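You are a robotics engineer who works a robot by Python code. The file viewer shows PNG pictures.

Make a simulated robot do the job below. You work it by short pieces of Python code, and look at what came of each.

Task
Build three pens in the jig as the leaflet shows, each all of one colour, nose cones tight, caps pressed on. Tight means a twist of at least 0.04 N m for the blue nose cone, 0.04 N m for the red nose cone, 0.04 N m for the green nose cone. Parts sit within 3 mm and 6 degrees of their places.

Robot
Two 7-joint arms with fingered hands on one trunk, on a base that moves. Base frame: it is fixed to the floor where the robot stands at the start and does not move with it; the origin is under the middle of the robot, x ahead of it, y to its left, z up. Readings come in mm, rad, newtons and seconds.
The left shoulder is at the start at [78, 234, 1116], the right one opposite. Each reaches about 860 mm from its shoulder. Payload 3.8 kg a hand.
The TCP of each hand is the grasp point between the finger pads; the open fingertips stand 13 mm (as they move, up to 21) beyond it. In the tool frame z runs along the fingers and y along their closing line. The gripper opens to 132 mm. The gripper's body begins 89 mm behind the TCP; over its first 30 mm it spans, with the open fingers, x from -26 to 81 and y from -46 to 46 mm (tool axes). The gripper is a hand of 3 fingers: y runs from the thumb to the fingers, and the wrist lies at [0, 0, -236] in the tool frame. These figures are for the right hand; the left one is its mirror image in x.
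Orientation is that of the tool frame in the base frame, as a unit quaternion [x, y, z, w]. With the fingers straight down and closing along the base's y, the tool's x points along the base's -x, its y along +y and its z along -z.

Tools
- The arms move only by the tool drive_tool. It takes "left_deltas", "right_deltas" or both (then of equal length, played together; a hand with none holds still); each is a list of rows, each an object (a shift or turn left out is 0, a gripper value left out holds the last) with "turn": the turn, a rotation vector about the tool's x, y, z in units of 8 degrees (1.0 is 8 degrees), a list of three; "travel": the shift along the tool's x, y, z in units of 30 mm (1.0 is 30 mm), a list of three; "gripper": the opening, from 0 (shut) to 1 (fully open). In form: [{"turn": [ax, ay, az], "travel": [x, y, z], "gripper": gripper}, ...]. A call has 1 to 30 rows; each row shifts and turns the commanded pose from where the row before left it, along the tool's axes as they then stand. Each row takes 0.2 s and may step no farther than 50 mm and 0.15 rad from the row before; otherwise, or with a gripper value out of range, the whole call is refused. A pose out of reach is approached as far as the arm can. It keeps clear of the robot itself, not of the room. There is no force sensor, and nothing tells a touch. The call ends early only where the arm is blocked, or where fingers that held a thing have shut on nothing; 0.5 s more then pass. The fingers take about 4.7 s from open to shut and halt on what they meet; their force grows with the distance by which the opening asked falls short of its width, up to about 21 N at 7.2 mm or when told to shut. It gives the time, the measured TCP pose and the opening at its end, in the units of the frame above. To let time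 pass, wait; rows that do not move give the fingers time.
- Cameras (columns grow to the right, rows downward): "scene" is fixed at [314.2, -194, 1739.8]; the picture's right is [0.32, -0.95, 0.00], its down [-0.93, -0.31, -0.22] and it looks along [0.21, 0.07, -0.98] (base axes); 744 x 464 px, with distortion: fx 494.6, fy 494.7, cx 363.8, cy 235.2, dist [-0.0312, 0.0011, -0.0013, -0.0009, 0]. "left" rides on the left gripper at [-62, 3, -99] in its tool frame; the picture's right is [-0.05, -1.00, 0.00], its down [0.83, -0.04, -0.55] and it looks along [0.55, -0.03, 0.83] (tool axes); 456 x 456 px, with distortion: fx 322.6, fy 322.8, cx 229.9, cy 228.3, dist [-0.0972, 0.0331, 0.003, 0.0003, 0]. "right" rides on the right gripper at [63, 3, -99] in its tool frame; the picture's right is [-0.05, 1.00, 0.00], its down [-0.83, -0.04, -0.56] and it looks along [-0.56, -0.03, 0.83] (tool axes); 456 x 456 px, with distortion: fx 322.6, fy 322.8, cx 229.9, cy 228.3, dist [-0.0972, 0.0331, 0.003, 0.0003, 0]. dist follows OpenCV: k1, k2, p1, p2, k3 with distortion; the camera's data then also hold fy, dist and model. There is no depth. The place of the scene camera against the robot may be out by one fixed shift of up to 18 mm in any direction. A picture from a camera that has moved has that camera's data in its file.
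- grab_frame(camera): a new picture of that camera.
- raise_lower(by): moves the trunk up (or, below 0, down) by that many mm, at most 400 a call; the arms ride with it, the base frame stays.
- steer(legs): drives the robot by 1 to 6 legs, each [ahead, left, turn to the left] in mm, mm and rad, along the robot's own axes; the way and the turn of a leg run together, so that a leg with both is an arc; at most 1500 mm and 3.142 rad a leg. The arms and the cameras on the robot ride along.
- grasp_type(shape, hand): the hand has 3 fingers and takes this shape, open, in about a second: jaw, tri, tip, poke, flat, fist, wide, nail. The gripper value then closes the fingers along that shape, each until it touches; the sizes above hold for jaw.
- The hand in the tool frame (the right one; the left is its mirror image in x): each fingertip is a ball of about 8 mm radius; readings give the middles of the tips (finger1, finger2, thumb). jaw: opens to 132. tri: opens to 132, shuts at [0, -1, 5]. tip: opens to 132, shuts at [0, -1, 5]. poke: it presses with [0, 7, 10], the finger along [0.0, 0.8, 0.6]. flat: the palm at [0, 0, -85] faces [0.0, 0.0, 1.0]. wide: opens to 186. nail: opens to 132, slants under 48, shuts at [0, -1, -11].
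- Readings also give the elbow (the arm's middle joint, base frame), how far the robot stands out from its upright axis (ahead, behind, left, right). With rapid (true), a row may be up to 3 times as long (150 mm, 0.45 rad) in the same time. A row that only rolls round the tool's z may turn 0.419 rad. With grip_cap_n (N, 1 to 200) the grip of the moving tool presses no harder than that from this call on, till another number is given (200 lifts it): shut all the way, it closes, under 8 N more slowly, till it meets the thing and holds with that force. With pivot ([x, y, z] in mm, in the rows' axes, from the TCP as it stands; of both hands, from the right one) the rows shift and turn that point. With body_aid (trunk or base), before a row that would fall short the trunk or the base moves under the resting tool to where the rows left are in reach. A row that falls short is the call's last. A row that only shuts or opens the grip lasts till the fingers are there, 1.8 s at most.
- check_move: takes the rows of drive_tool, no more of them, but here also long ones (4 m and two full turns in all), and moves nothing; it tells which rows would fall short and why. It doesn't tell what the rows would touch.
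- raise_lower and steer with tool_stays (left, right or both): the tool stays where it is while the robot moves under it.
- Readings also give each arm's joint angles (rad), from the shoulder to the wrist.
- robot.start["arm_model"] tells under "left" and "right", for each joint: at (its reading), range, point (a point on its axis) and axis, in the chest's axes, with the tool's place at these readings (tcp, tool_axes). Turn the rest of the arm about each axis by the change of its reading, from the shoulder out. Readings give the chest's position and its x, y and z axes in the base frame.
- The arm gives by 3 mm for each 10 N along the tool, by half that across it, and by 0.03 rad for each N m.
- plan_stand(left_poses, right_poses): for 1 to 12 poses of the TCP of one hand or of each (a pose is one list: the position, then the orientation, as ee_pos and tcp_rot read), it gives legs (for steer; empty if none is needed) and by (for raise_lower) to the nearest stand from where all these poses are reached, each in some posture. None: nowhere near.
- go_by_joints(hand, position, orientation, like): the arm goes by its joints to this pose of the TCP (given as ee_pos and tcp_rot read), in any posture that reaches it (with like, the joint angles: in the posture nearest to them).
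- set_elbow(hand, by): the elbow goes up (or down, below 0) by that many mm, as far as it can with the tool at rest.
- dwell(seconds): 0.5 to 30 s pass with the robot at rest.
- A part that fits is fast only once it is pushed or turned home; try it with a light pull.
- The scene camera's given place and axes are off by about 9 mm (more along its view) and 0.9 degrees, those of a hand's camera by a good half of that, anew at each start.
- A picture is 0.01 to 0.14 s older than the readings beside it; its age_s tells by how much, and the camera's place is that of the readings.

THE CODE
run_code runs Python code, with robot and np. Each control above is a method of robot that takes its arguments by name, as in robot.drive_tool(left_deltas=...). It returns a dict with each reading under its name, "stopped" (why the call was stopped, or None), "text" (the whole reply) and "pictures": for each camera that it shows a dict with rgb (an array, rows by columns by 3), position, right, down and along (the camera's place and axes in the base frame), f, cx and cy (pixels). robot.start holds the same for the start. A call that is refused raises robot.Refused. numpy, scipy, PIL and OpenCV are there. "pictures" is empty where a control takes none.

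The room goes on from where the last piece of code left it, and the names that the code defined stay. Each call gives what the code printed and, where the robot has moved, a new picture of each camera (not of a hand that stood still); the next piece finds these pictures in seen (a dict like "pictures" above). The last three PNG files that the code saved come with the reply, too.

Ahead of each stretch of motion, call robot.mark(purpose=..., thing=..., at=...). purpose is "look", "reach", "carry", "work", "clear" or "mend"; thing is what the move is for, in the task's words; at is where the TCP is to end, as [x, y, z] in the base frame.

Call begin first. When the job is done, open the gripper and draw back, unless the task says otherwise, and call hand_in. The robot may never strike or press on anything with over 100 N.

Request:
begin()

```text
The code runs in /workdir/runs/start0.
clock: 0.0
left_ee_pos: [435.1, 61.9, 1020.3]
left_tcp_rot: [-0.001, 1.0, -0.001, 0.0]
left_gripper_width: 131.9
left_shape: jaw
left_fingertips: [[-12.3, 74.8, 4.9], [12.1, 73.4, 5.0], [0.2, -74.8, 4.0]]
left_joint angles: [2.011, 0.89, -1.047, 1.857, -1.319, 1.808, -0.106]
left_elbow: [371.3, 347.2, 1177.0]
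right_ee_pos: [305.0, -212.7, 1116.7]
right_tcp_rot: [0.0, 1.0, 0.001, 0.0]
right_gripper_width: 132.0
right_shape: jaw
right_fingertips: [[11.6, 73.3, 5.0], [-12.1, 74.4, 5.5], [0.2, -74.8, 3.4]]
right_joint angles: [0.478, 2.498, 0.517, 2.114, -0.541, 1.466, 2.423]
right_elbow: [95.1, -423.6, 1357.4]
trunk travel left (down, up): [-405.0, 77.0]
robot x, y, heading: [3.8, -3.9, 0.005]
stands out: [522.0, 280.0, 410.0, 504.0]
chest position: [31.9, 0.2, 1105.3]
chest axes: [[0.9193, 0.0, -0.3936], [0.0, 1.0, 0.0], [0.3936, 0.0, 0.9193]]
at 0 s; pictures: scene, right, left
```

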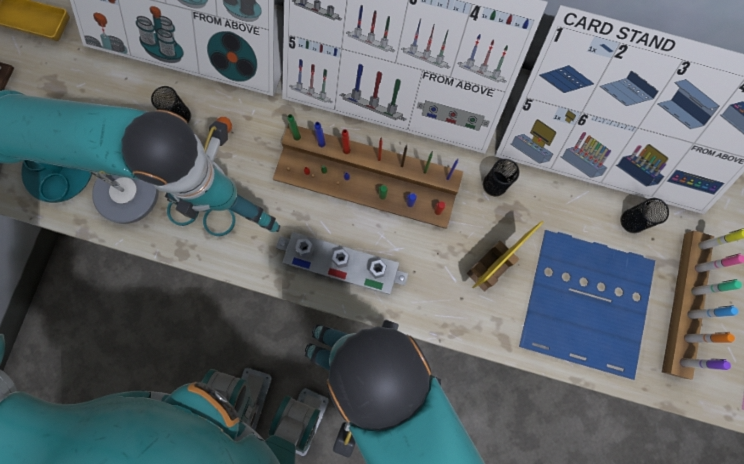

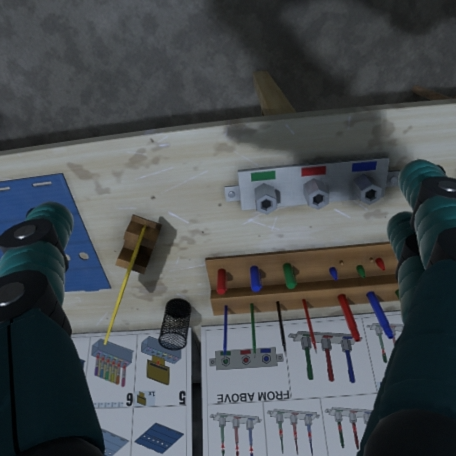

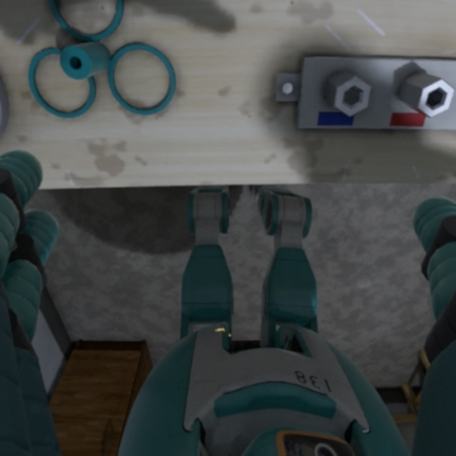

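```python
import cv2, json
from PIL import Image
s=robot.start
print(s.keys())
for k,v in s.items():
    if k not in('pictures','text'): print(k,v)
P=s['pictures']
for c in P:
    print(c,{k:(v if k!='rgb' else v.shape) for k,v in P[c].items()})
def crop(p,x0,y0,x1,y1,k,name,rot=False):
    a=p['rgb'] if isinstance(p,dict) else p
    im=cv2.resize(a[y0:y1,x0:x1],None,fx=k,fy=k,interpolation=cv2.INTER_CUBIC)
    if rot: im=im[::-1,::-1]
    Image.fromarray(np.ascontiguousarray(im)).save(name)
crop(P['scene'],270,0,550,160,5,'a.png')
crop(P['scene'],260,100,480,310,5,'b.png')
crop(P['right'],190,230,420,456,5,'c.png',True)
```

```text
dict_keys(['stopped', 'text', 'clock', 'left_ee_pos', 'left_tcp_rot', 'left_gripper_width', 'left_shape', 'left_fingertips', 'left_joint angles', 'left_elbow', 'right_ee_pos', 'right_tcp_rot', 'right_gripper_width', 'right_shape', 'right_fingertips', 'right_joint angles', 'right_elbow', 'trunk travel left (down, up)', 'robot x, y, heading', 'stands out', 'chest position', 'chest axes', 'pictures', 'arm_model'])
stopped None
clock 0.0
left_ee_pos [435.1, 61.9, 1020.3]
left_tcp_rot [-0.001, 1.0, -0.001, 0.0]
left_gripper_width 131.9
left_shape jaw
left_fingertips [[-12.3, 74.8, 4.9], [12.1, 73.4, 5.0], [0.2, -74.8, 4.0]]
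left_joint angles [2.011, 0.89, -1.047, 1.857, -1.319, 1.808, -0.106]
left_elbow [371.3, 347.2, 1177.0]
right_ee_pos [305.0, -212.7, 1116.7]
right_tcp_rot [0.0, 1.0, 0.001, 0.0]
right_gripper_width 132.0
right_shape jaw
right_fingertips [[11.6, 73.3, 5.0], [-12.1, 74.4, 5.5], [0.2, -74.8, 3.4]]
right_joint angles [0.478, 2.498, 0.517, 2.114, -0.541, 1.466, 2.423]
right_elbow [95.1, -423.6, 1357.4]
trunk travel left (down, up) [-405.0, 77.0]
robot x, y, heading [3.8, -3.9, 0.005]
stands out [522.0, 280.0, 410.0, 504.0]
chest position [31.9, 0.2, 1105.3]
chest axes [[0.9193, 0.0, -0.3936], [0.0, 1.0, 0.0], [0.3936, 0.0, 0.9193]]
arm_model {'left': {'at': [2.01097, 0.88977, -1.04667, 1.85651, -1.31877, 1.80799, -0.10629], 'range': [[-1.15192, 2.96706], [-0.40143, 2.56563], [-2.56563, 2.56563], [0.03491, 2.51327], [-2.86234, 2.86234], [-2.00713, 2.00713], [-3.00197, 3.00197]], 'point': [[20.0, 173.9, 0.0], [38.5, 234.3, 27.8], [111.2, 275.6, 76.4], [287.4, 345.8, 202.2], [310.7, 258.5, 244.4], [311.0, 63.0, 296.5], [332.7, 62.9, 246.0]], 'axis': [[0.0, -0.9553, -0.2955], [-0.4262, -0.2673, 0.8642], [-0.7518, -0.4267, -0.5027], [0.6208, -0.201, -0.7578], [-0.0015, 0.9663, -0.2574], [0.914, 0.1057, 0.3916], [-0.3939, 0.0011, 0.9191]], 'slides': [False, False, False, False, False, False, False], 'tcp': [404.1, 62.7, 79.3], 'tool_axes': [[-0.9191, 0.0004, -0.3939], [0.0008, 1.0, -0.0009], [0.3939, -0.0011, -0.9191]]}, 'right': {'at': [0.4777, 2.49757, 0.51609, 2.11447, -0.5407, 1.4666, 2.42269], 'range': [[-1.15192, 2.96706], [-0.40143, 2.56563], [-2.56563, 2.56563], [0.03491, 2.51327], [-2.86234, 2.86234], [-2.00713, 2.00713], [-3.00197, 3.00197]], 'point': [[20.0, -173.9, 0.0], [29.4, -242.2, 2.2], [3.3, -302.2, 73.5], [-40.1, -427.3, 258.6], [23.3, -364.1, 302.4], [153.4, -212.7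, 335.4], [175.1, -212.7, 284.8]], 'axis': [[0.0, -0.9553, 0.2955], [-0.888, -0.1359, -0.4393], [-0.2697, -0.6199, 0.7369], [-0.7622, 0.6051, 0.2301], [0.6432, 0.7482, 0.1628], [-0.6914, 0.6588, -0.2965], [0.3942, 0.0, -0.919]], 'slides': [False, False, False, False, False, False, False], 'tcp': [246.6, -212.7, 118.2], 'tool_axes': [[-0.919, 0.0003, -0.3942], [0.0002, 1.0, 0.0002], [0.3942, 0.0, -0.919]]}}
scene {'position': array([ 314.2, -194. , 1739.8]), 'right': array([ 0.3164, -0.9486,  0.    ]), 'down': array([-0.9254, -0.3087, -0.2197]), 'along': array([ 0.2084,  0.0695, -0.9756]), 'f': 494.6, 'cx': 363.8, 'cy': 235.2, 'fy': 494.7, 'dist': array([-0.0312,  0.0011, -0.0013, -0.0009,  0.    ]), 'model': 'radial', 'age_s': 0.112, 'rgb': (464, 744, 3)}
right {'position': array([ 243.1, -208.6, 1215.4]), 'right': array([5.060e-02, 9.987e-01, 1.000e-04]), 'down': array([ 0.83  , -0.0421,  0.5561]), 'along': array([ 0.5554, -0.0281, -0.8312]), 'f': 322.6, 'cx': 229.9, 'cy': 228.3, 'fy': 322.8, 'dist': array([-0.0972,  0.0331,  0.003 ,  0.0003,  0.    ]), 'model': 'radial', 'age_s': 0.036, 'rgb': (456, 456, 3)}
left {'position': array([ 497.3,   65.9, 1119.3]), 'right': array([ 5.170e-02, -9.987e-01, -2.000e-04]), 'down': array([-0.831 , -0.0431,  0.5545]), 'along': array([-0.5538, -0.0285, -0.8322]), 'f': 322.6, 'cx': 229.9, 'cy': 228.3, 'fy': 322.8, 'dist': array([-0.0972,  0.0331,  0.003 ,  0.0003,  0.    ]), 'model': 'radial', 'age_s': 0.033, 'rgb': (456, 456, 3)}
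at 0 s; pictures: a.png, b.png, c.png
```

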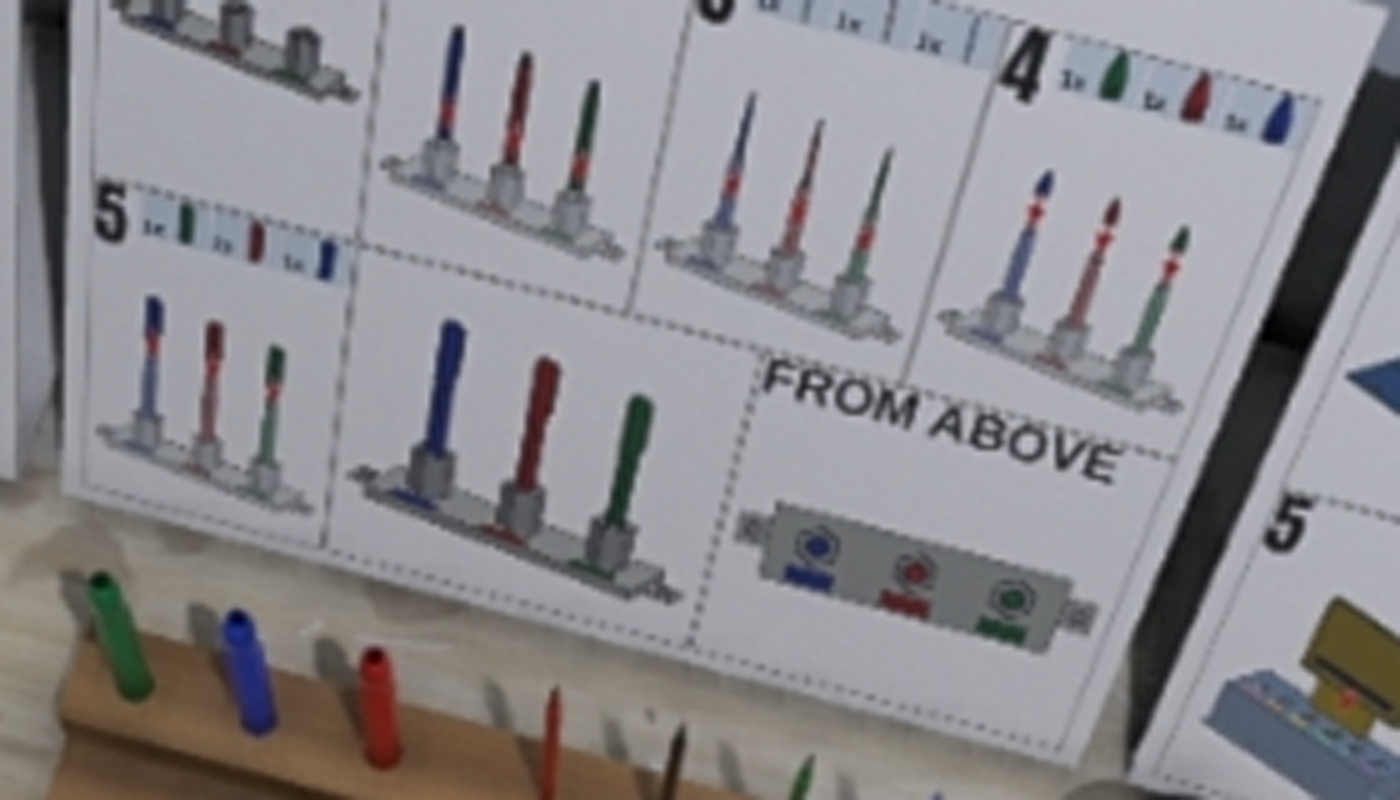

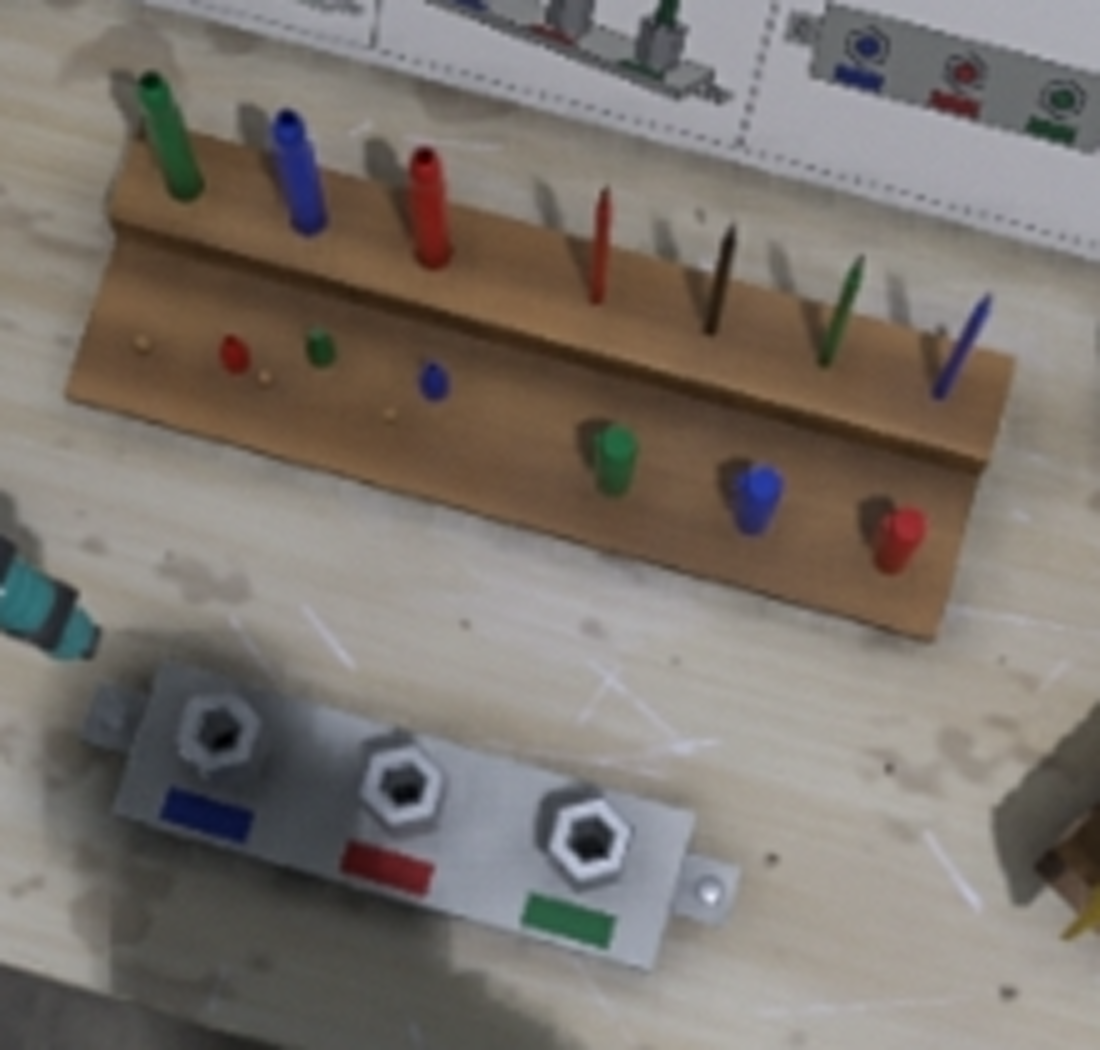

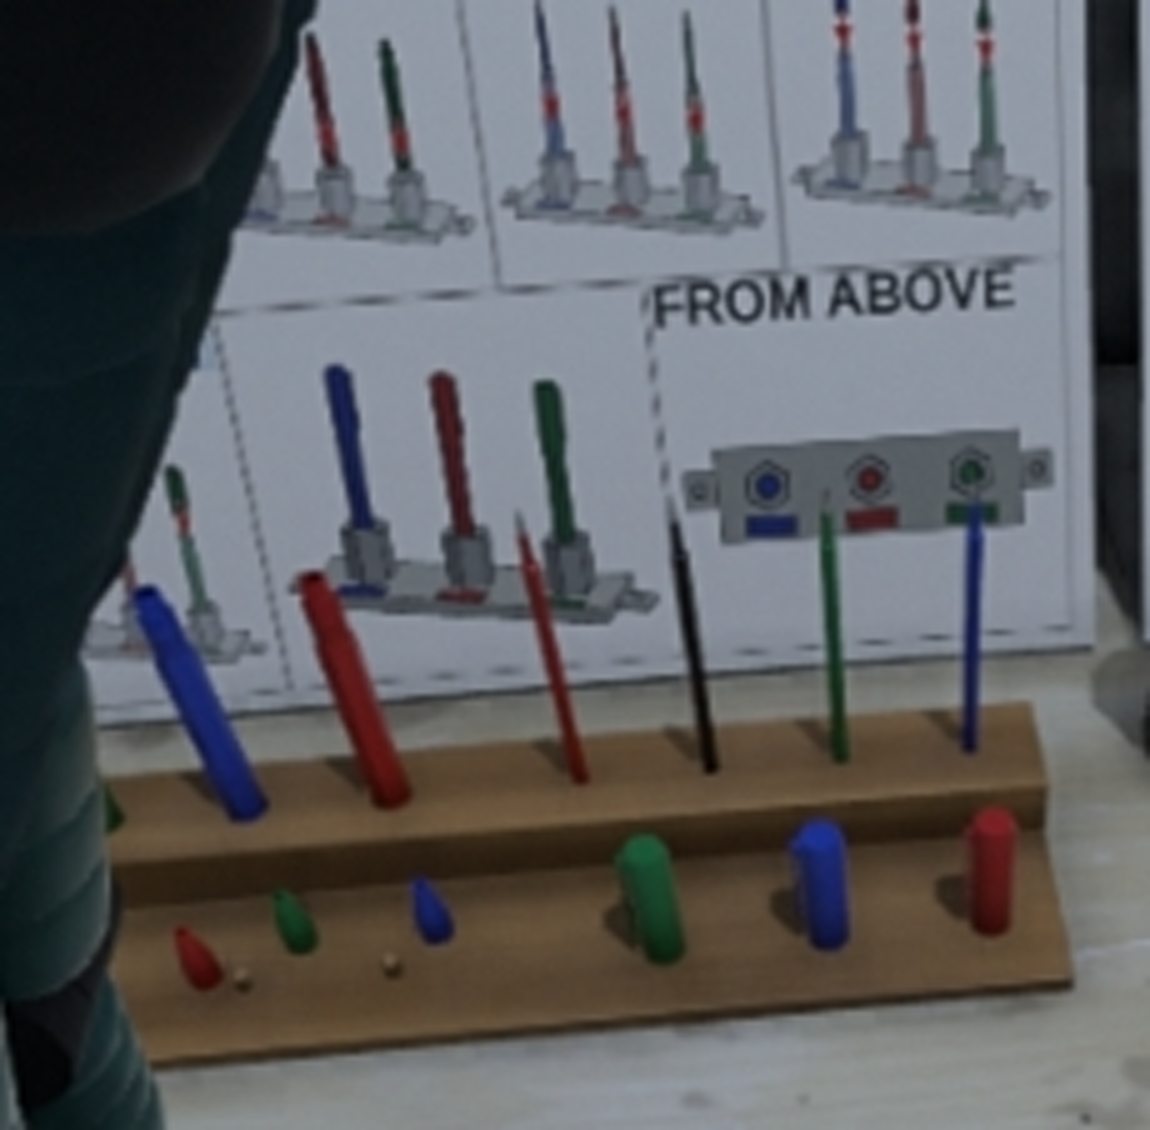

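```python
from scipy.spatial.transform import Rotation as Rot
r=robot.grab_frame(camera='scene'); print(r.keys()); print(r['text'])
a=r['pictures']['scene']['rgb'].astype(float); print(np.std(a-P['scene']['rgb']))
def grab(c,n=6):
    ims=[]
    for i in range(n):
        r=robot.grab_frame(camera=c); p=r['pictures'][c]; ims.append(p['rgb'].astype(float))
    p=dict(p); p['avg']=np.mean(ims,0); p['rgb']=np.clip(p['avg']+.5,0,255).astype(np.uint8)
    p['r']={k:v for k,v in r.items() if k!='pictures'}
    p['cam']=c
    return p
S0=grab('scene'); R0=grab('right'); L0=grab('left')
crop(R0,215,145,410,225,7,'a.png',True)
crop(L0,265,40,456,145,7,'b.png')
crop(S0,270,225,415,300,9,'c.png')
print(S0['r'])
```

```text
dict_keys(['stopped', 'text', 'taken', 'pictures'])
taken
1.1462697128911141
{'stopped': None, 'text': 'taken', 'taken': ''}
at 0 s; pictures: a.png, b.png, c.png
```

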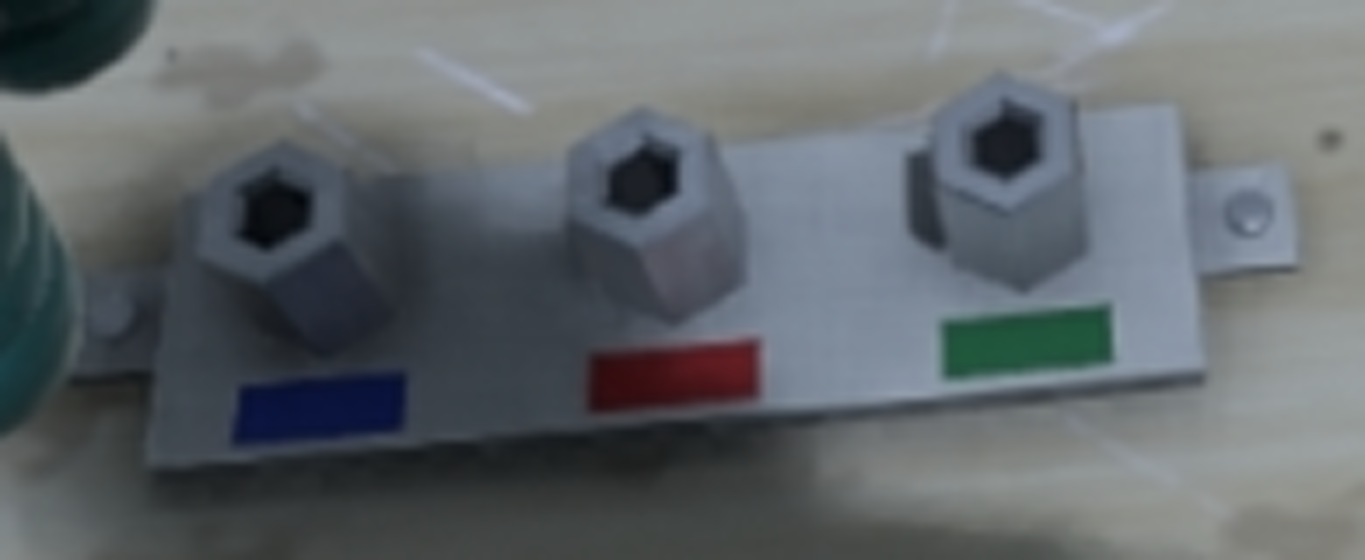

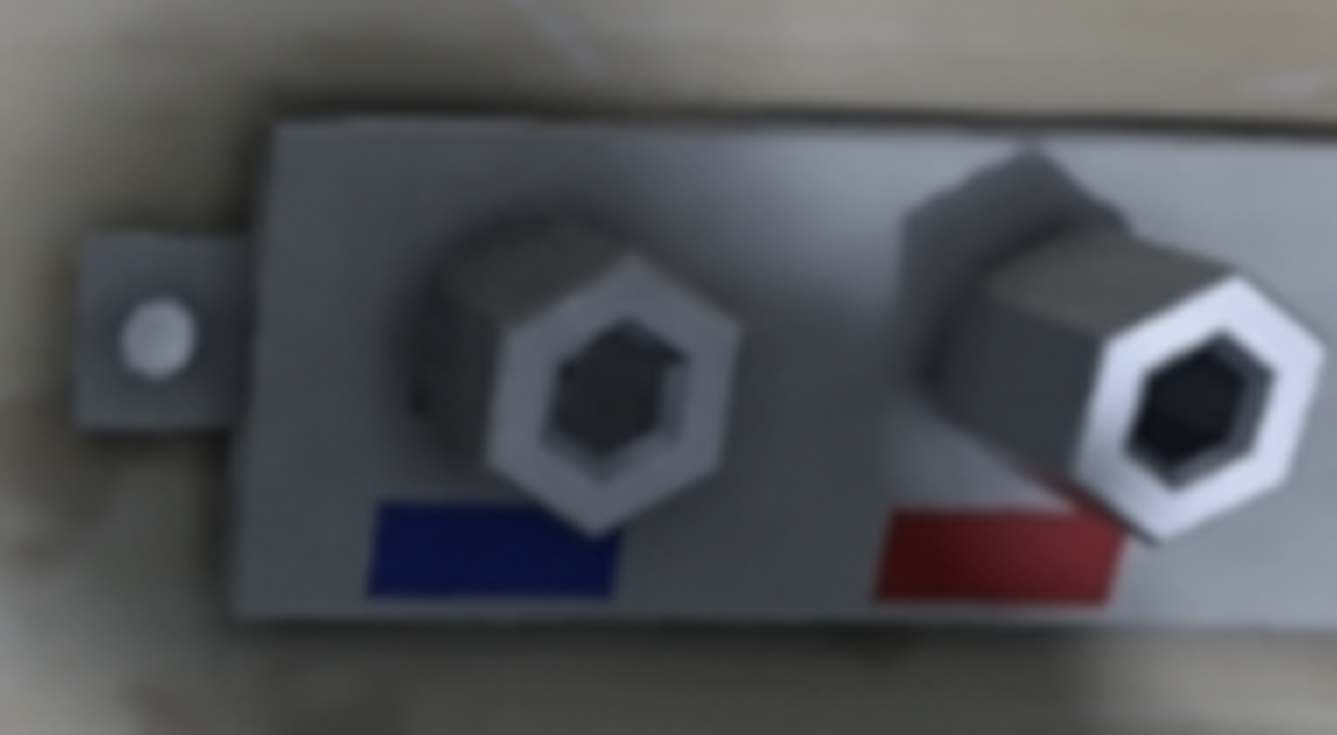

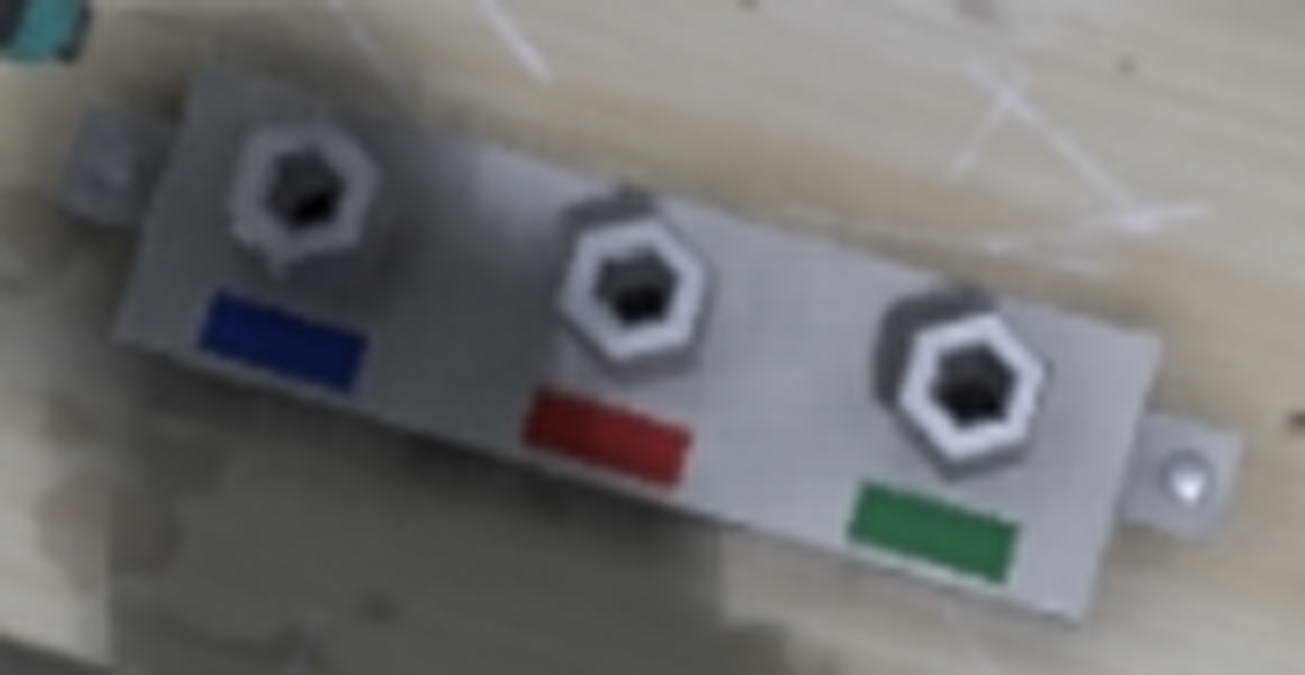

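```python
np.set_printoptions(precision=2,suppress=True,linewidth=160)
def Kof(p): return np.array([[p['f'],0,p['cx']],[0,p['fy'],p['cy']],[0,0,1.]])
def Rof(p):
    M=np.array([p['right'],p['down'],p['along']]).T
    u,_,vt=np.linalg.svd(M); return u@vt
def ray(p,uv):
    n=cv2.undistortPoints(np.array([[uv]],float),Kof(p),np.array(p['dist'],float))[0,0]
    d=Rof(p)@np.array([n[0],n[1],1]); return np.array(p['position'],float),d/np.linalg.norm(d)
def proj(p,X):
    X=np.atleast_2d(np.array(X,float))
    c=(X-p['position'])@Rof(p)
    x=c[:,0]/c[:,2]; y=c[:,1]/c[:,2]; k1,k2,p1,p2,k3=p['dist']; r2=x*x+y*y
    f=1+k1*r2+k2*r2*r2
    xd=x*f+2*p1*x*y+p2*(r2+2*x*x); yd=y*f+p1*(r2+2*y*y)+2*p2*x*y
    return np.squeeze(np.c_[p['f']*xd+p['cx'],p['fy']*yd+p['cy']])
def tri(obs):
    A=np.zeros((3,3));b=np.zeros(3)
    for p,uv in obs:
        o,d=ray(p,uv);M=np.eye(3)-np.outer(d,d);A+=M;b+=M@o
    X=np.linalg.solve(A,b)
    return X,[np.round(proj(p,X)-uv,1) for p,uv in obs]
def onz(p,uv,z):
    o,d=ray(p,uv); return o+d*(z-o[2])/d[2]
def un(x0,y0,x1,y1,k,rot=False):
    def f(u,v):
        if rot: return np.array([x1-(u+.5)/k-.5,y1-(v+.5)/k-.5])
        return np.array([x0+(u+.5)/k-.5,y0+(v+.5)/k-.5])
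    return f
fr=un(215,145,410,225,7,True); fl=un(265,40,456,145,7); fs=un(270,225,415,300,9)
pts={'sb':[(R0,fr(273,211)),(L0,fl(614,396)),(S0,fs(303,190))],
'sr':[(R0,fr(642,177)),(L0,fl(1199,410)),(S0,fs(634,287))],
'sg':[(R0,fr(1005,142)),(S0,fs(971,385))],
'b1':[(R0,fr(233,446)),(L0,fl(367,597)),(S0,fs(197,347))],
'b2':[(R0,fr(403,428)),(L0,fl(614,599)),(S0,fs(352,394))],
'r1':[(R0,fr(589,413)),(L0,fl(872,603)),(S0,fs(520,442))],
'r2':[(R0,fr(760,397)),(L0,fl(1107,604)),(S0,fs(678,489))],
'g2':[(R0,fr(1113,362)),(S0,fs(1005,584))],
'scr':[(R0,fr(528,108)),(L0,fl(593,70)),(S0,fs(547,77))]}
for k,o in pts.items(): print(k,*tri(o), tri(o[:2])[0])
fr2=un(190,230,420,456,5,True); fs2=un(260,100,480,310,5)
pts2={'Bb_top':(147,594,288,120),'Br_top':(312,578,425,156),'Bb_bot':(246,808,309,222),'Br_bot':(391,795,434,256),
'Rr_top':(519,512,607,186),'Rr_bot':(581,780,597,300),'Rg_top':(826,490,862,255),'Rg_bot':(840,758,826,363),'Rb_top':(976,490,991,293),'Rb_bot':(969,748,940,396),
'Nr':(204,977,235,360),'Ng':(301,941,321,353),'Nb':(436,930,434,388),'Cg':(644,852,617,441),'Cb':(821,836,762,482),'Cr':(992,823,907,524),'Cr_bot':(990,922,892,560),'corner':(1072,981,934,638),'corner2':(1031,703,1015,358)}
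for k,v in pts2.items(): print(k,*tri([(R0,fr2(*v[:2])),(S0,fs2(*v[2:]))]))
crop(S0,275,105,375,195,12,'a.png')
crop(R0,320,250,410,350,11,'b.png',True)
crop(R0,205,250,325,360,10,'c.png',True)
```

```text
sb [449.43 -33.65 845.77] [array([0. , 2.6]), array([-4.2,  1.3]), array([1.3, 1.3])] [448.5  -35.47 844.57]
sr [ 452.94 -104.09  847.19] [array([-0.1,  2.5]), array([-5. ,  2.7]), array([1.2, 0.6])] [ 452.82 -105.71  846.09]
sg [ 456.44 -172.24  842.26] [array([-0.5,  0.1]), array([-0.4, -0.1])] [ 456.44 -172.24  842.26]
b1 [415.58 -18.64 812.7 ] [array([0.7, 2.1]), array([-3.1,  0.5]), array([1.6, 1.4])] [414.54 -20.72 811.21]
b2 [417.38 -52.59 813.9 ] [array([0.4, 1.8]), array([-3.1,  1.3]), array([1.4, 0.9])] [416.91 -54.4  812.62]
r1 [419.28 -88.93 813.98] [array([0.1, 1.9]), array([-3.3,  1.6]), array([1.2, 0.6])] [419.01 -90.55 812.79]
r2 [ 421.19 -122.63  813.9 ] [array([-0.4,  1.9]), array([-3.6,  2.3]), array([0.9, 0.1])] [ 421.4  -123.72  813.09]
g2 [ 423.5  -190.95  812.6 ] [array([-0.8,  0.1]), array([-0.5, -0.1])] [ 423.5  -190.95  812.6 ]
scr [494.41 -56.63 786.77] [array([ 2.6, -4.1]), array([ 13.8, -13.2]), array([-3.6,  2.2])] [490.47 -53.86 789.42]
Bb_top [660.98  13.81 908.19] [array([-1.8,  0.6]), array([-1.5,  0.2])]
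Br_top [663.16 -37.88 909.03] [array([-1.9,  0.5]), array([-1.7,  0.1])]
Bb_bot [659.53  13.61 818.49] [array([-1.8,  0.6]), array([-1.6,  0.2])]
Br_bot [661.46 -38.18 819.33] [array([-1.9,  0.6]), array([-1.7,  0.1])]
Rr_top [ 665.57 -105.48  926.72] [array([-2.1,  0.4]), array([-1.8, -0.1])]
Rr_bot [ 664.84 -104.92  818.84] [array([-2. ,  0.5]), array([-1.8, -0.1])]
Rg_top [ 669.72 -197.66  926.86] [array([-2.6,  0.3]), array([-2.1, -0.5])]
Rg_bot [ 668.19 -197.18  820.7 ] [array([-2.8,  0.3]), array([-2.4, -0.6])]
Rb_top [ 672.46 -243.85  923.2 ] [array([-3.2,  0.2]), array([-2.6, -0.9])]
Rb_bot [ 669.33 -243.03  821.82] [array([-3. ,  0.2]), array([-2.6, -0.8])]
Nr [603.09  26.45 794.76] [array([-1.3,  0.6]), array([-1.2,  0.2])]
Ng [616.75  -5.44 795.41] [array([-1.4,  0.5]), array([-1.2,  0.2])]
Nb [616.37 -53.73 798.21] [array([-1.5,  0.5]), array([-1.3,  0.1])]
Cg [ 603.99 -133.25  844.07] [array([-1.5,  0.3]), array([-1.3, -0.1])]
Cb [ 605.45 -189.8   846.27] [array([-1.8,  0.2]), array([-1.5, -0.3])]
Cr [ 607.03 -245.16  847.31] [array([-2.6,  0.1]), array([-2. , -0.7])]
Cr_bot [ 606.12 -246.02  801.26] [array([-2.7,  0.1]), array([-2.2, -0.8])]
corner [ 582.65 -271.55  796.52] [array([-2.5, -0. ]), array([-1.9, -0.8])]
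corner2 [ 695.46 -267.06  818.28] [array([-2.8,  0.1]), array([-2.5, -0.9])]
at 0 s; pictures: a.png, b.png, c.png
```

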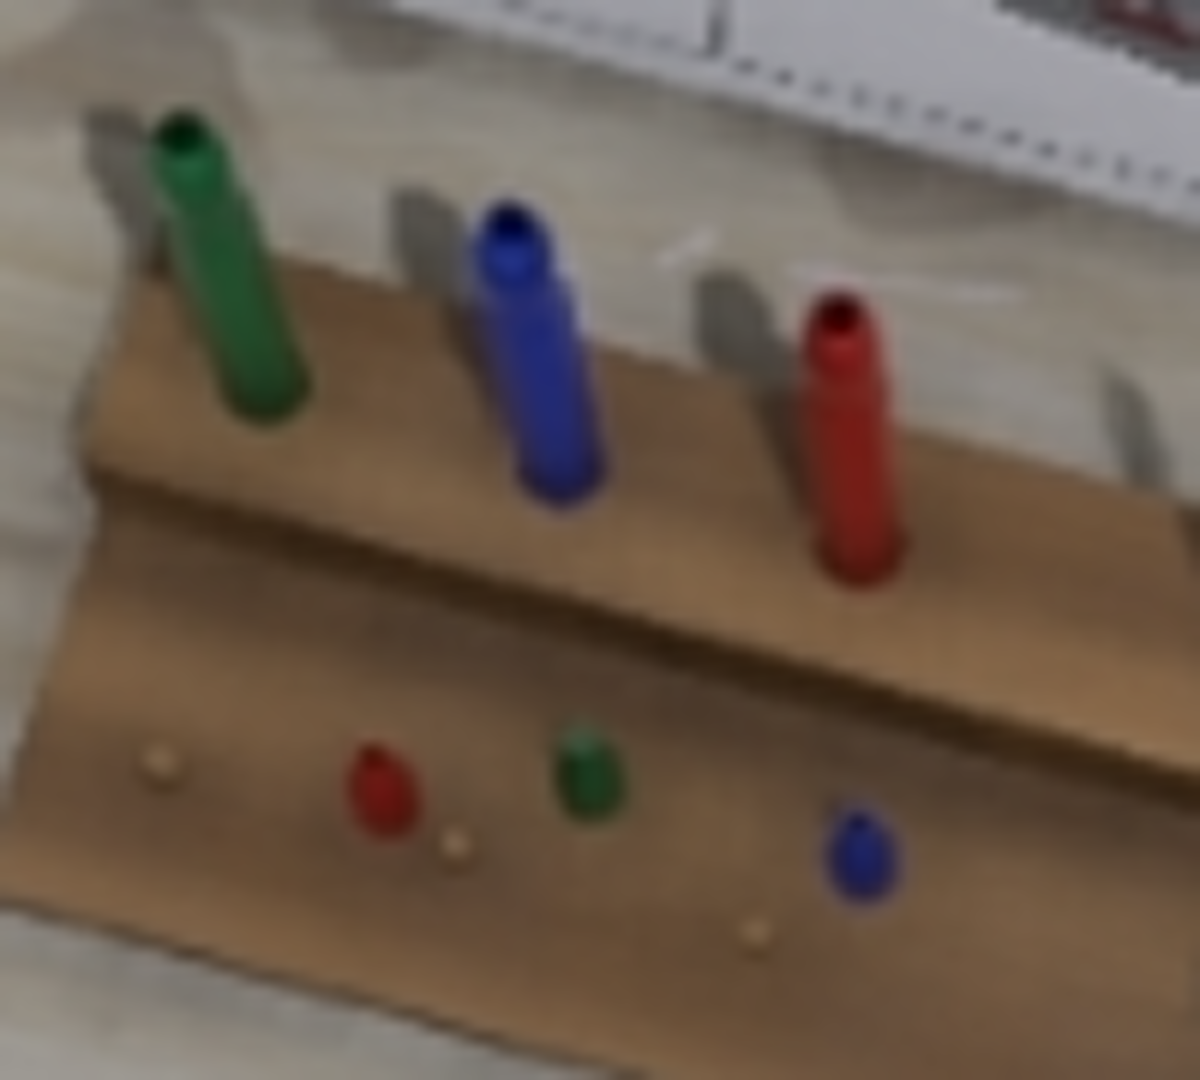

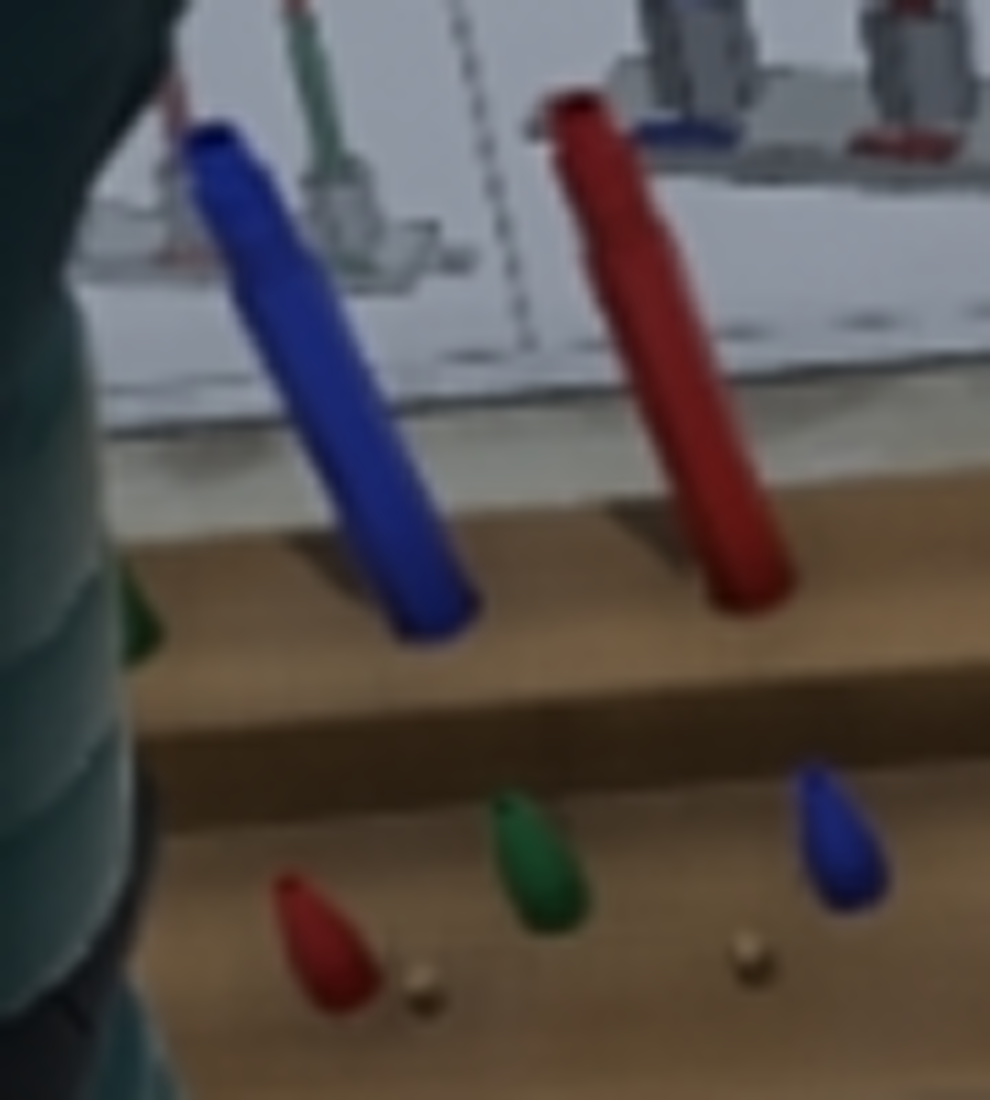

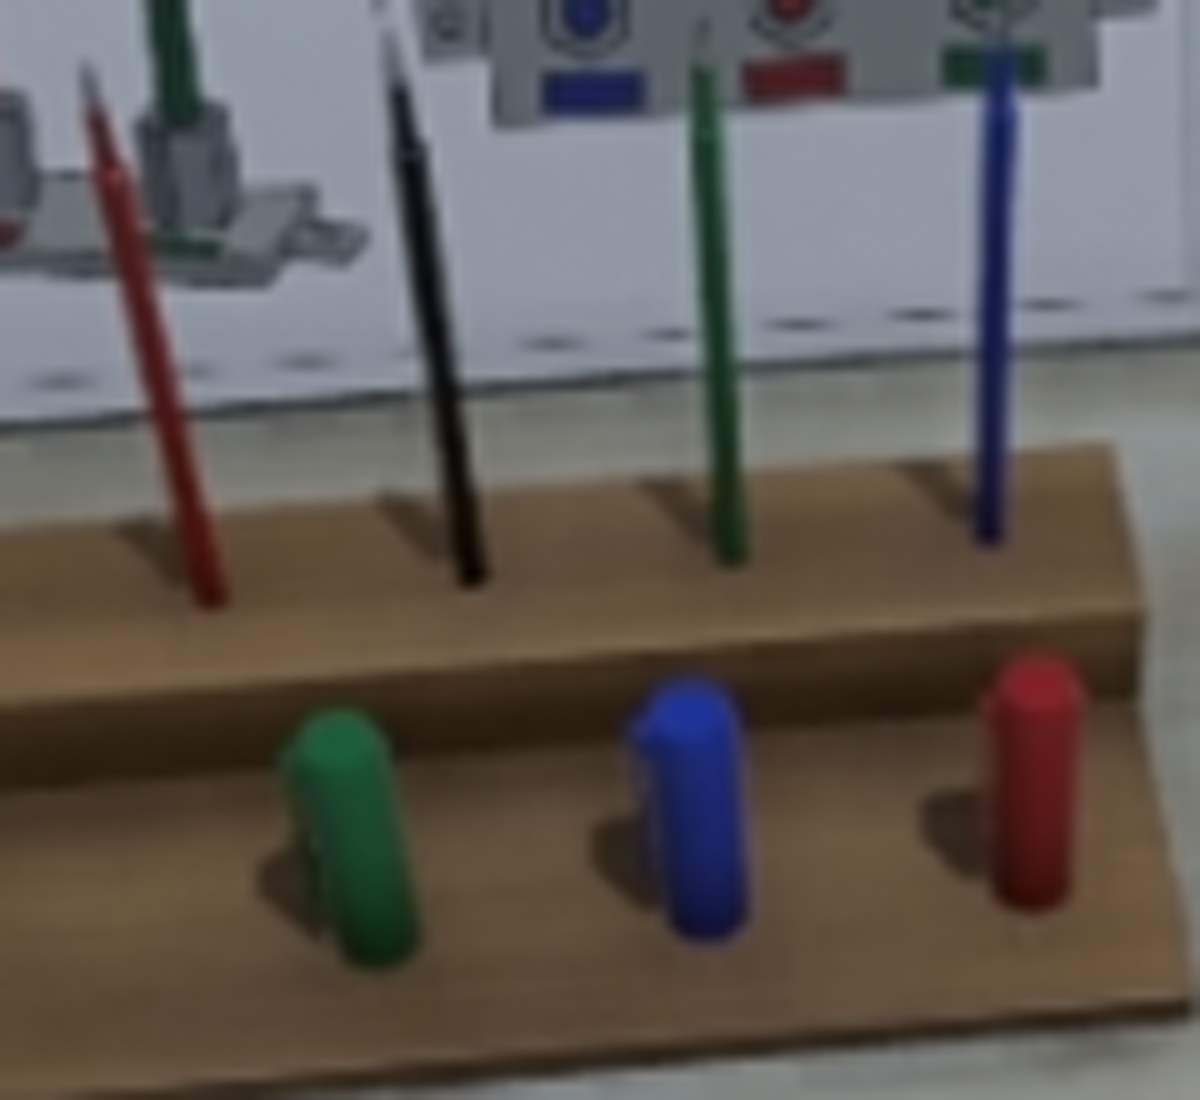

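```python
q0=[0,1,0,0]
poses=[[657,66,885]+q0,[657,66,960]+q0,[603,26,815]+q0,[671,-243,900]+q0,[671,-243,1040]+q0,[449,-34,1050]+q0,[456,-173,1050]+q0,[449,-34,900]+q0]
r=robot.plan_stand(right_poses=poses); print(r)
for uv,z in [((262,372),50),((325,395),50),((215,385),1150),((285,455),1100),((300,290),800),((60,230),800)]: print(uv,onz(S0,uv,z))
for uv,z in [((283,100),800),((485,153),800),((195,210),810),((125,197),810),((178,110),800),((218,135),800),((500,180),800),((490,265),800),((542,222),880)]: print(uv,onz(S0,uv,z))
crop(R0,330,140,456,456,4,'a.png'); crop(S0,130,110,300,250,7,'b.png')
```

```text
{'stopped': None, 'text': 'legs: [[150.0, 150.0, 0.0]]\nby: 0.0', 'legs': [[150.0, 150.0, 0.0]], 'by': 0.0, 'pictures': {}}
(262, 372) [128.27  98.92  50.  ]
(325, 395) [ 125.65 -123.04   50.  ]
(215, 385) [ 218.34  -45.59 1150.  ]
(285, 455) [ 161.06 -144.37 1100.  ]
(300, 290) [375.21 -45.76 800.  ]
(60, 230) [334.88 444.49 800.  ]
(283, 100) [735.09 123.47 800.  ]
(485, 153) [ 754.86 -306.36  800.  ]
(195, 210) [456.19 201.15 810.  ]
(125, 197) [436.75 343.52 810.  ]
(178, 110) [645.42 322.97 800.  ]
(218, 135) [619.8  222.42 800.  ]
(500, 180) [ 708.79 -350.2   800.  ]
(490, 265) [ 536.02 -376.42  800.  ]
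(542, 222) [ 622.43 -429.64  880.  ]
at 0 s; pictures: scene, a.png, b.png
```

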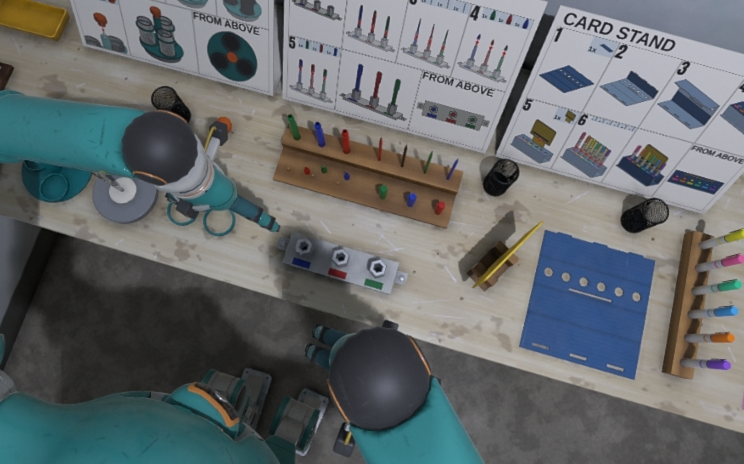

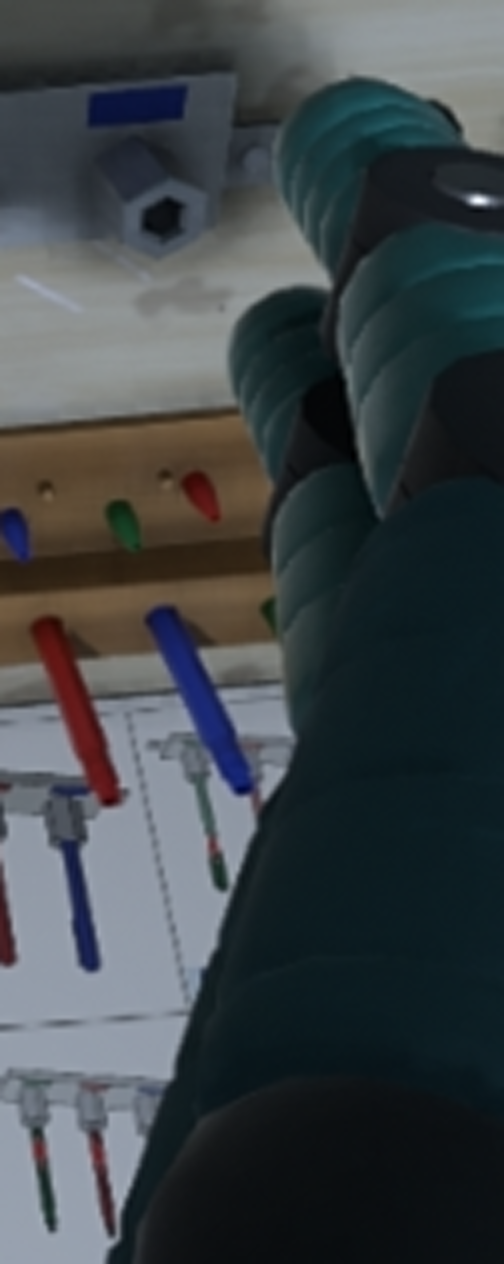

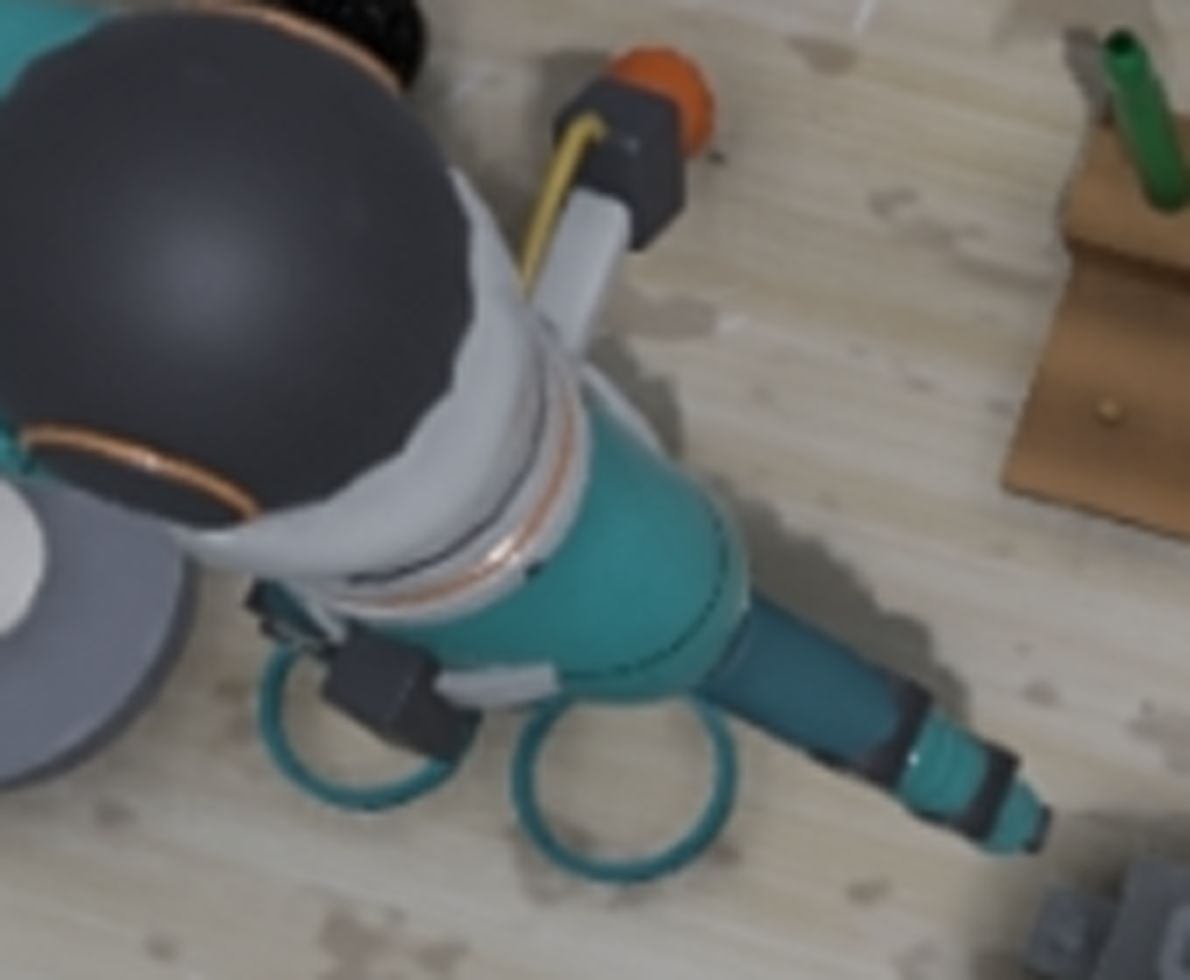

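```python
from scipy.optimize import least_squares
AM=s['arm_model']
def fk(hand,q,cp,cax,full=False):
    m=AM[hand]; Rm=np.eye(3); t=np.zeros(3); pts=[]
    for i in range(7):
        a=np.array(m['axis'][i]); a=a/np.linalg.norm(a); p=np.array(m['point'][i])
        pts.append(Rm@p+t)
        Ri=Rot.from_rotvec(a*(q[i]-m['at'][i])).as_matrix()
        t=t+Rm@(p-Ri@p); Rm=Rm@Ri
    C=np.array(cax).T
    pos=C@(Rm@np.array(m['tcp'])+t)+cp; Ro=C@Rm@np.array(m['tool_axes']).T
    if full: return pos,Ro,[C@p+cp for p in pts]
    return pos,Ro
cp0=np.array(s['chest position']); cax0=s['chest axes']
print(fk('right',s['right_joint angles'],cp0,cax0,True))
def ik(hand,pos,Rm,cp,q_init,cax=cax0):
    rg=np.array(AM[hand]['range'])
    def f(q):
        p,Ro=fk(hand,q,cp,cax)
        return np.r_[(p-pos),200*Rot.from_matrix(Ro@Rm.T).as_rotvec(),0.3*(q-q_init)]
    o=least_squares(f,np.clip(q_init,rg[:,0]+.06,rg[:,1]-.06),bounds=(rg[:,0]+.05,rg[:,1]-.05))
    return o.x,np.linalg.norm(o.fun[:6])
RD=Rot.from_quat([0,1,0,0]).as_matrix()
for b in [(80,100),(110,120),(150,150)]:
    print(b)
    for p in poses:
        q,e=ik('right',np.array(p[:3]),RD,cp0+[b[0],b[1],0],np.array(s['right_joint angles']))
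        print('  ',p[:3],q,round(e,1))
print(tri([(S0,(213,404)),(L0,(320,452))]))
print(robot.check_move(right_deltas=[{'travel':[-(660-305)/30,(14+212)/30,(1117-890)/30]}])['text'])
```

```text
(array([ 305.35, -212.22, 1117.23]), array([[-1.,  0.,  0.],
       [ 0.,  1.,  0.],
       [-0.,  0., -1.]]), [array([  50.29, -173.7 , 1097.43]), array([  59.8 , -242.  , 1095.75]), array([  63.85, -301.97, 1171.59]), array([  96.73, -426.98, 1358.91]), array([ 172.2 , -363.74, 1374.31]), array([ 304.74, -212.27, 1353.59]), array([ 304.87, -212.26, 1298.53])])
(80, 100)
   [657, 66, 885] [-1.1   2.52  1.51  1.87 -1.45  0.85  2.64] 142.4
   [657, 66, 960] [-1.    2.52  1.57  1.83 -1.34  0.98  2.61] 133.9
   [603, 26, 815] [-1.1   2.52  1.35  1.94 -1.51  0.8   2.7 ] 113.0
   [671, -243, 900] [-1.1   2.52  1.41  1.25 -1.25  1.31  1.97] 19.4
   [671, -243, 1040] [-0.94  2.52  1.57  1.12 -1.26  1.64  1.94] 21.5
   [449, -34, 1050] [-0.63  2.52  1.57  2.   -0.99  1.53  2.84] 5.8
   [456, -173, 1050] [ 0.26  2.43  0.39  2.05 -0.76  1.33  2.26] 0.0
   [449, -34, 900] [-1.04  2.52  1.57  2.19 -1.39  1.28  2.95] 15.1
(110, 120)
   [657, 66, 885] [-1.1   2.52  1.52  1.89 -1.44  0.92  2.66] 118.3
   [657, 66, 960] [-0.98  2.52  1.57  1.85 -1.32  1.05  2.63] 110.3
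   [603, 26, 815] [-1.1   2.52  1.35  1.98 -1.51  0.86  2.72] 90.2
   [671, -243, 900] [-0.99  2.52  1.21  1.25 -1.13  1.31  1.92] 0.0
   [671, -243, 1040] [-0.88  2.52  1.46  1.08 -1.2   1.7   1.89] 0.0
   [449, -34, 1050] [-0.13  2.52  1.04  2.11 -0.78  1.35  2.7 ] 0.0
   [456, -173, 1050] [ 0.44  2.29  0.3   2.15 -0.83  1.43  2.32] 0.0
   [449, -34, 900] [-0.73  2.52  1.24  2.28 -1.28  1.15  2.95] 4.1
(150, 150)
   [657, 66, 885] [-1.1   2.52  1.54  1.93 -1.43  1.03  2.69] 85.7
   [657, 66, 960] [-0.96  2.52  1.57  1.88 -1.29  1.17  2.66] 78.1
   [603, 26, 815] [-1.1   2.52  1.35  2.03 -1.52  0.94  2.77] 59.3
   [671, -243, 900] [-0.57  2.52  0.55  1.45 -0.82  1.07  1.79] 0.0
   [671, -243, 1040] [-0.31  2.52  0.55  1.3  -0.76  1.42  1.74] 0.0
   [449, -34, 1050] [ 0.3   2.52  0.63  2.28 -0.63  1.25  2.57] 0.0
   [456, -173, 1050] [ 0.89  2.4  -0.19  2.28 -0.76  1.38  2.17] 0.0
   [449, -34, 900] [-0.31  2.52  0.81  2.46 -1.2   0.93  2.94] 0.0
(array([ 172.91,  -24.29, 1000.4 ]), [array([ 7.1, -0.8]), array([-9.5,  5. ])])
right hand would fall short: row 1 (row 1: joint 2 at its end (1 is at the shoulder); short by 339.0 mm and 0.0 rad; the last pose is in reach with the trunk moved by -50.0 mm; with body_aid the robot looks for a place from which the rows are in reach)
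right fingertips at the last pose, as now bent (base frame): [[648.0, 87.0, 886.0], [672.0, 87.0, 886.0], [660.0, -62.0, 887.0]]
at 0 s; pictures: scene
```

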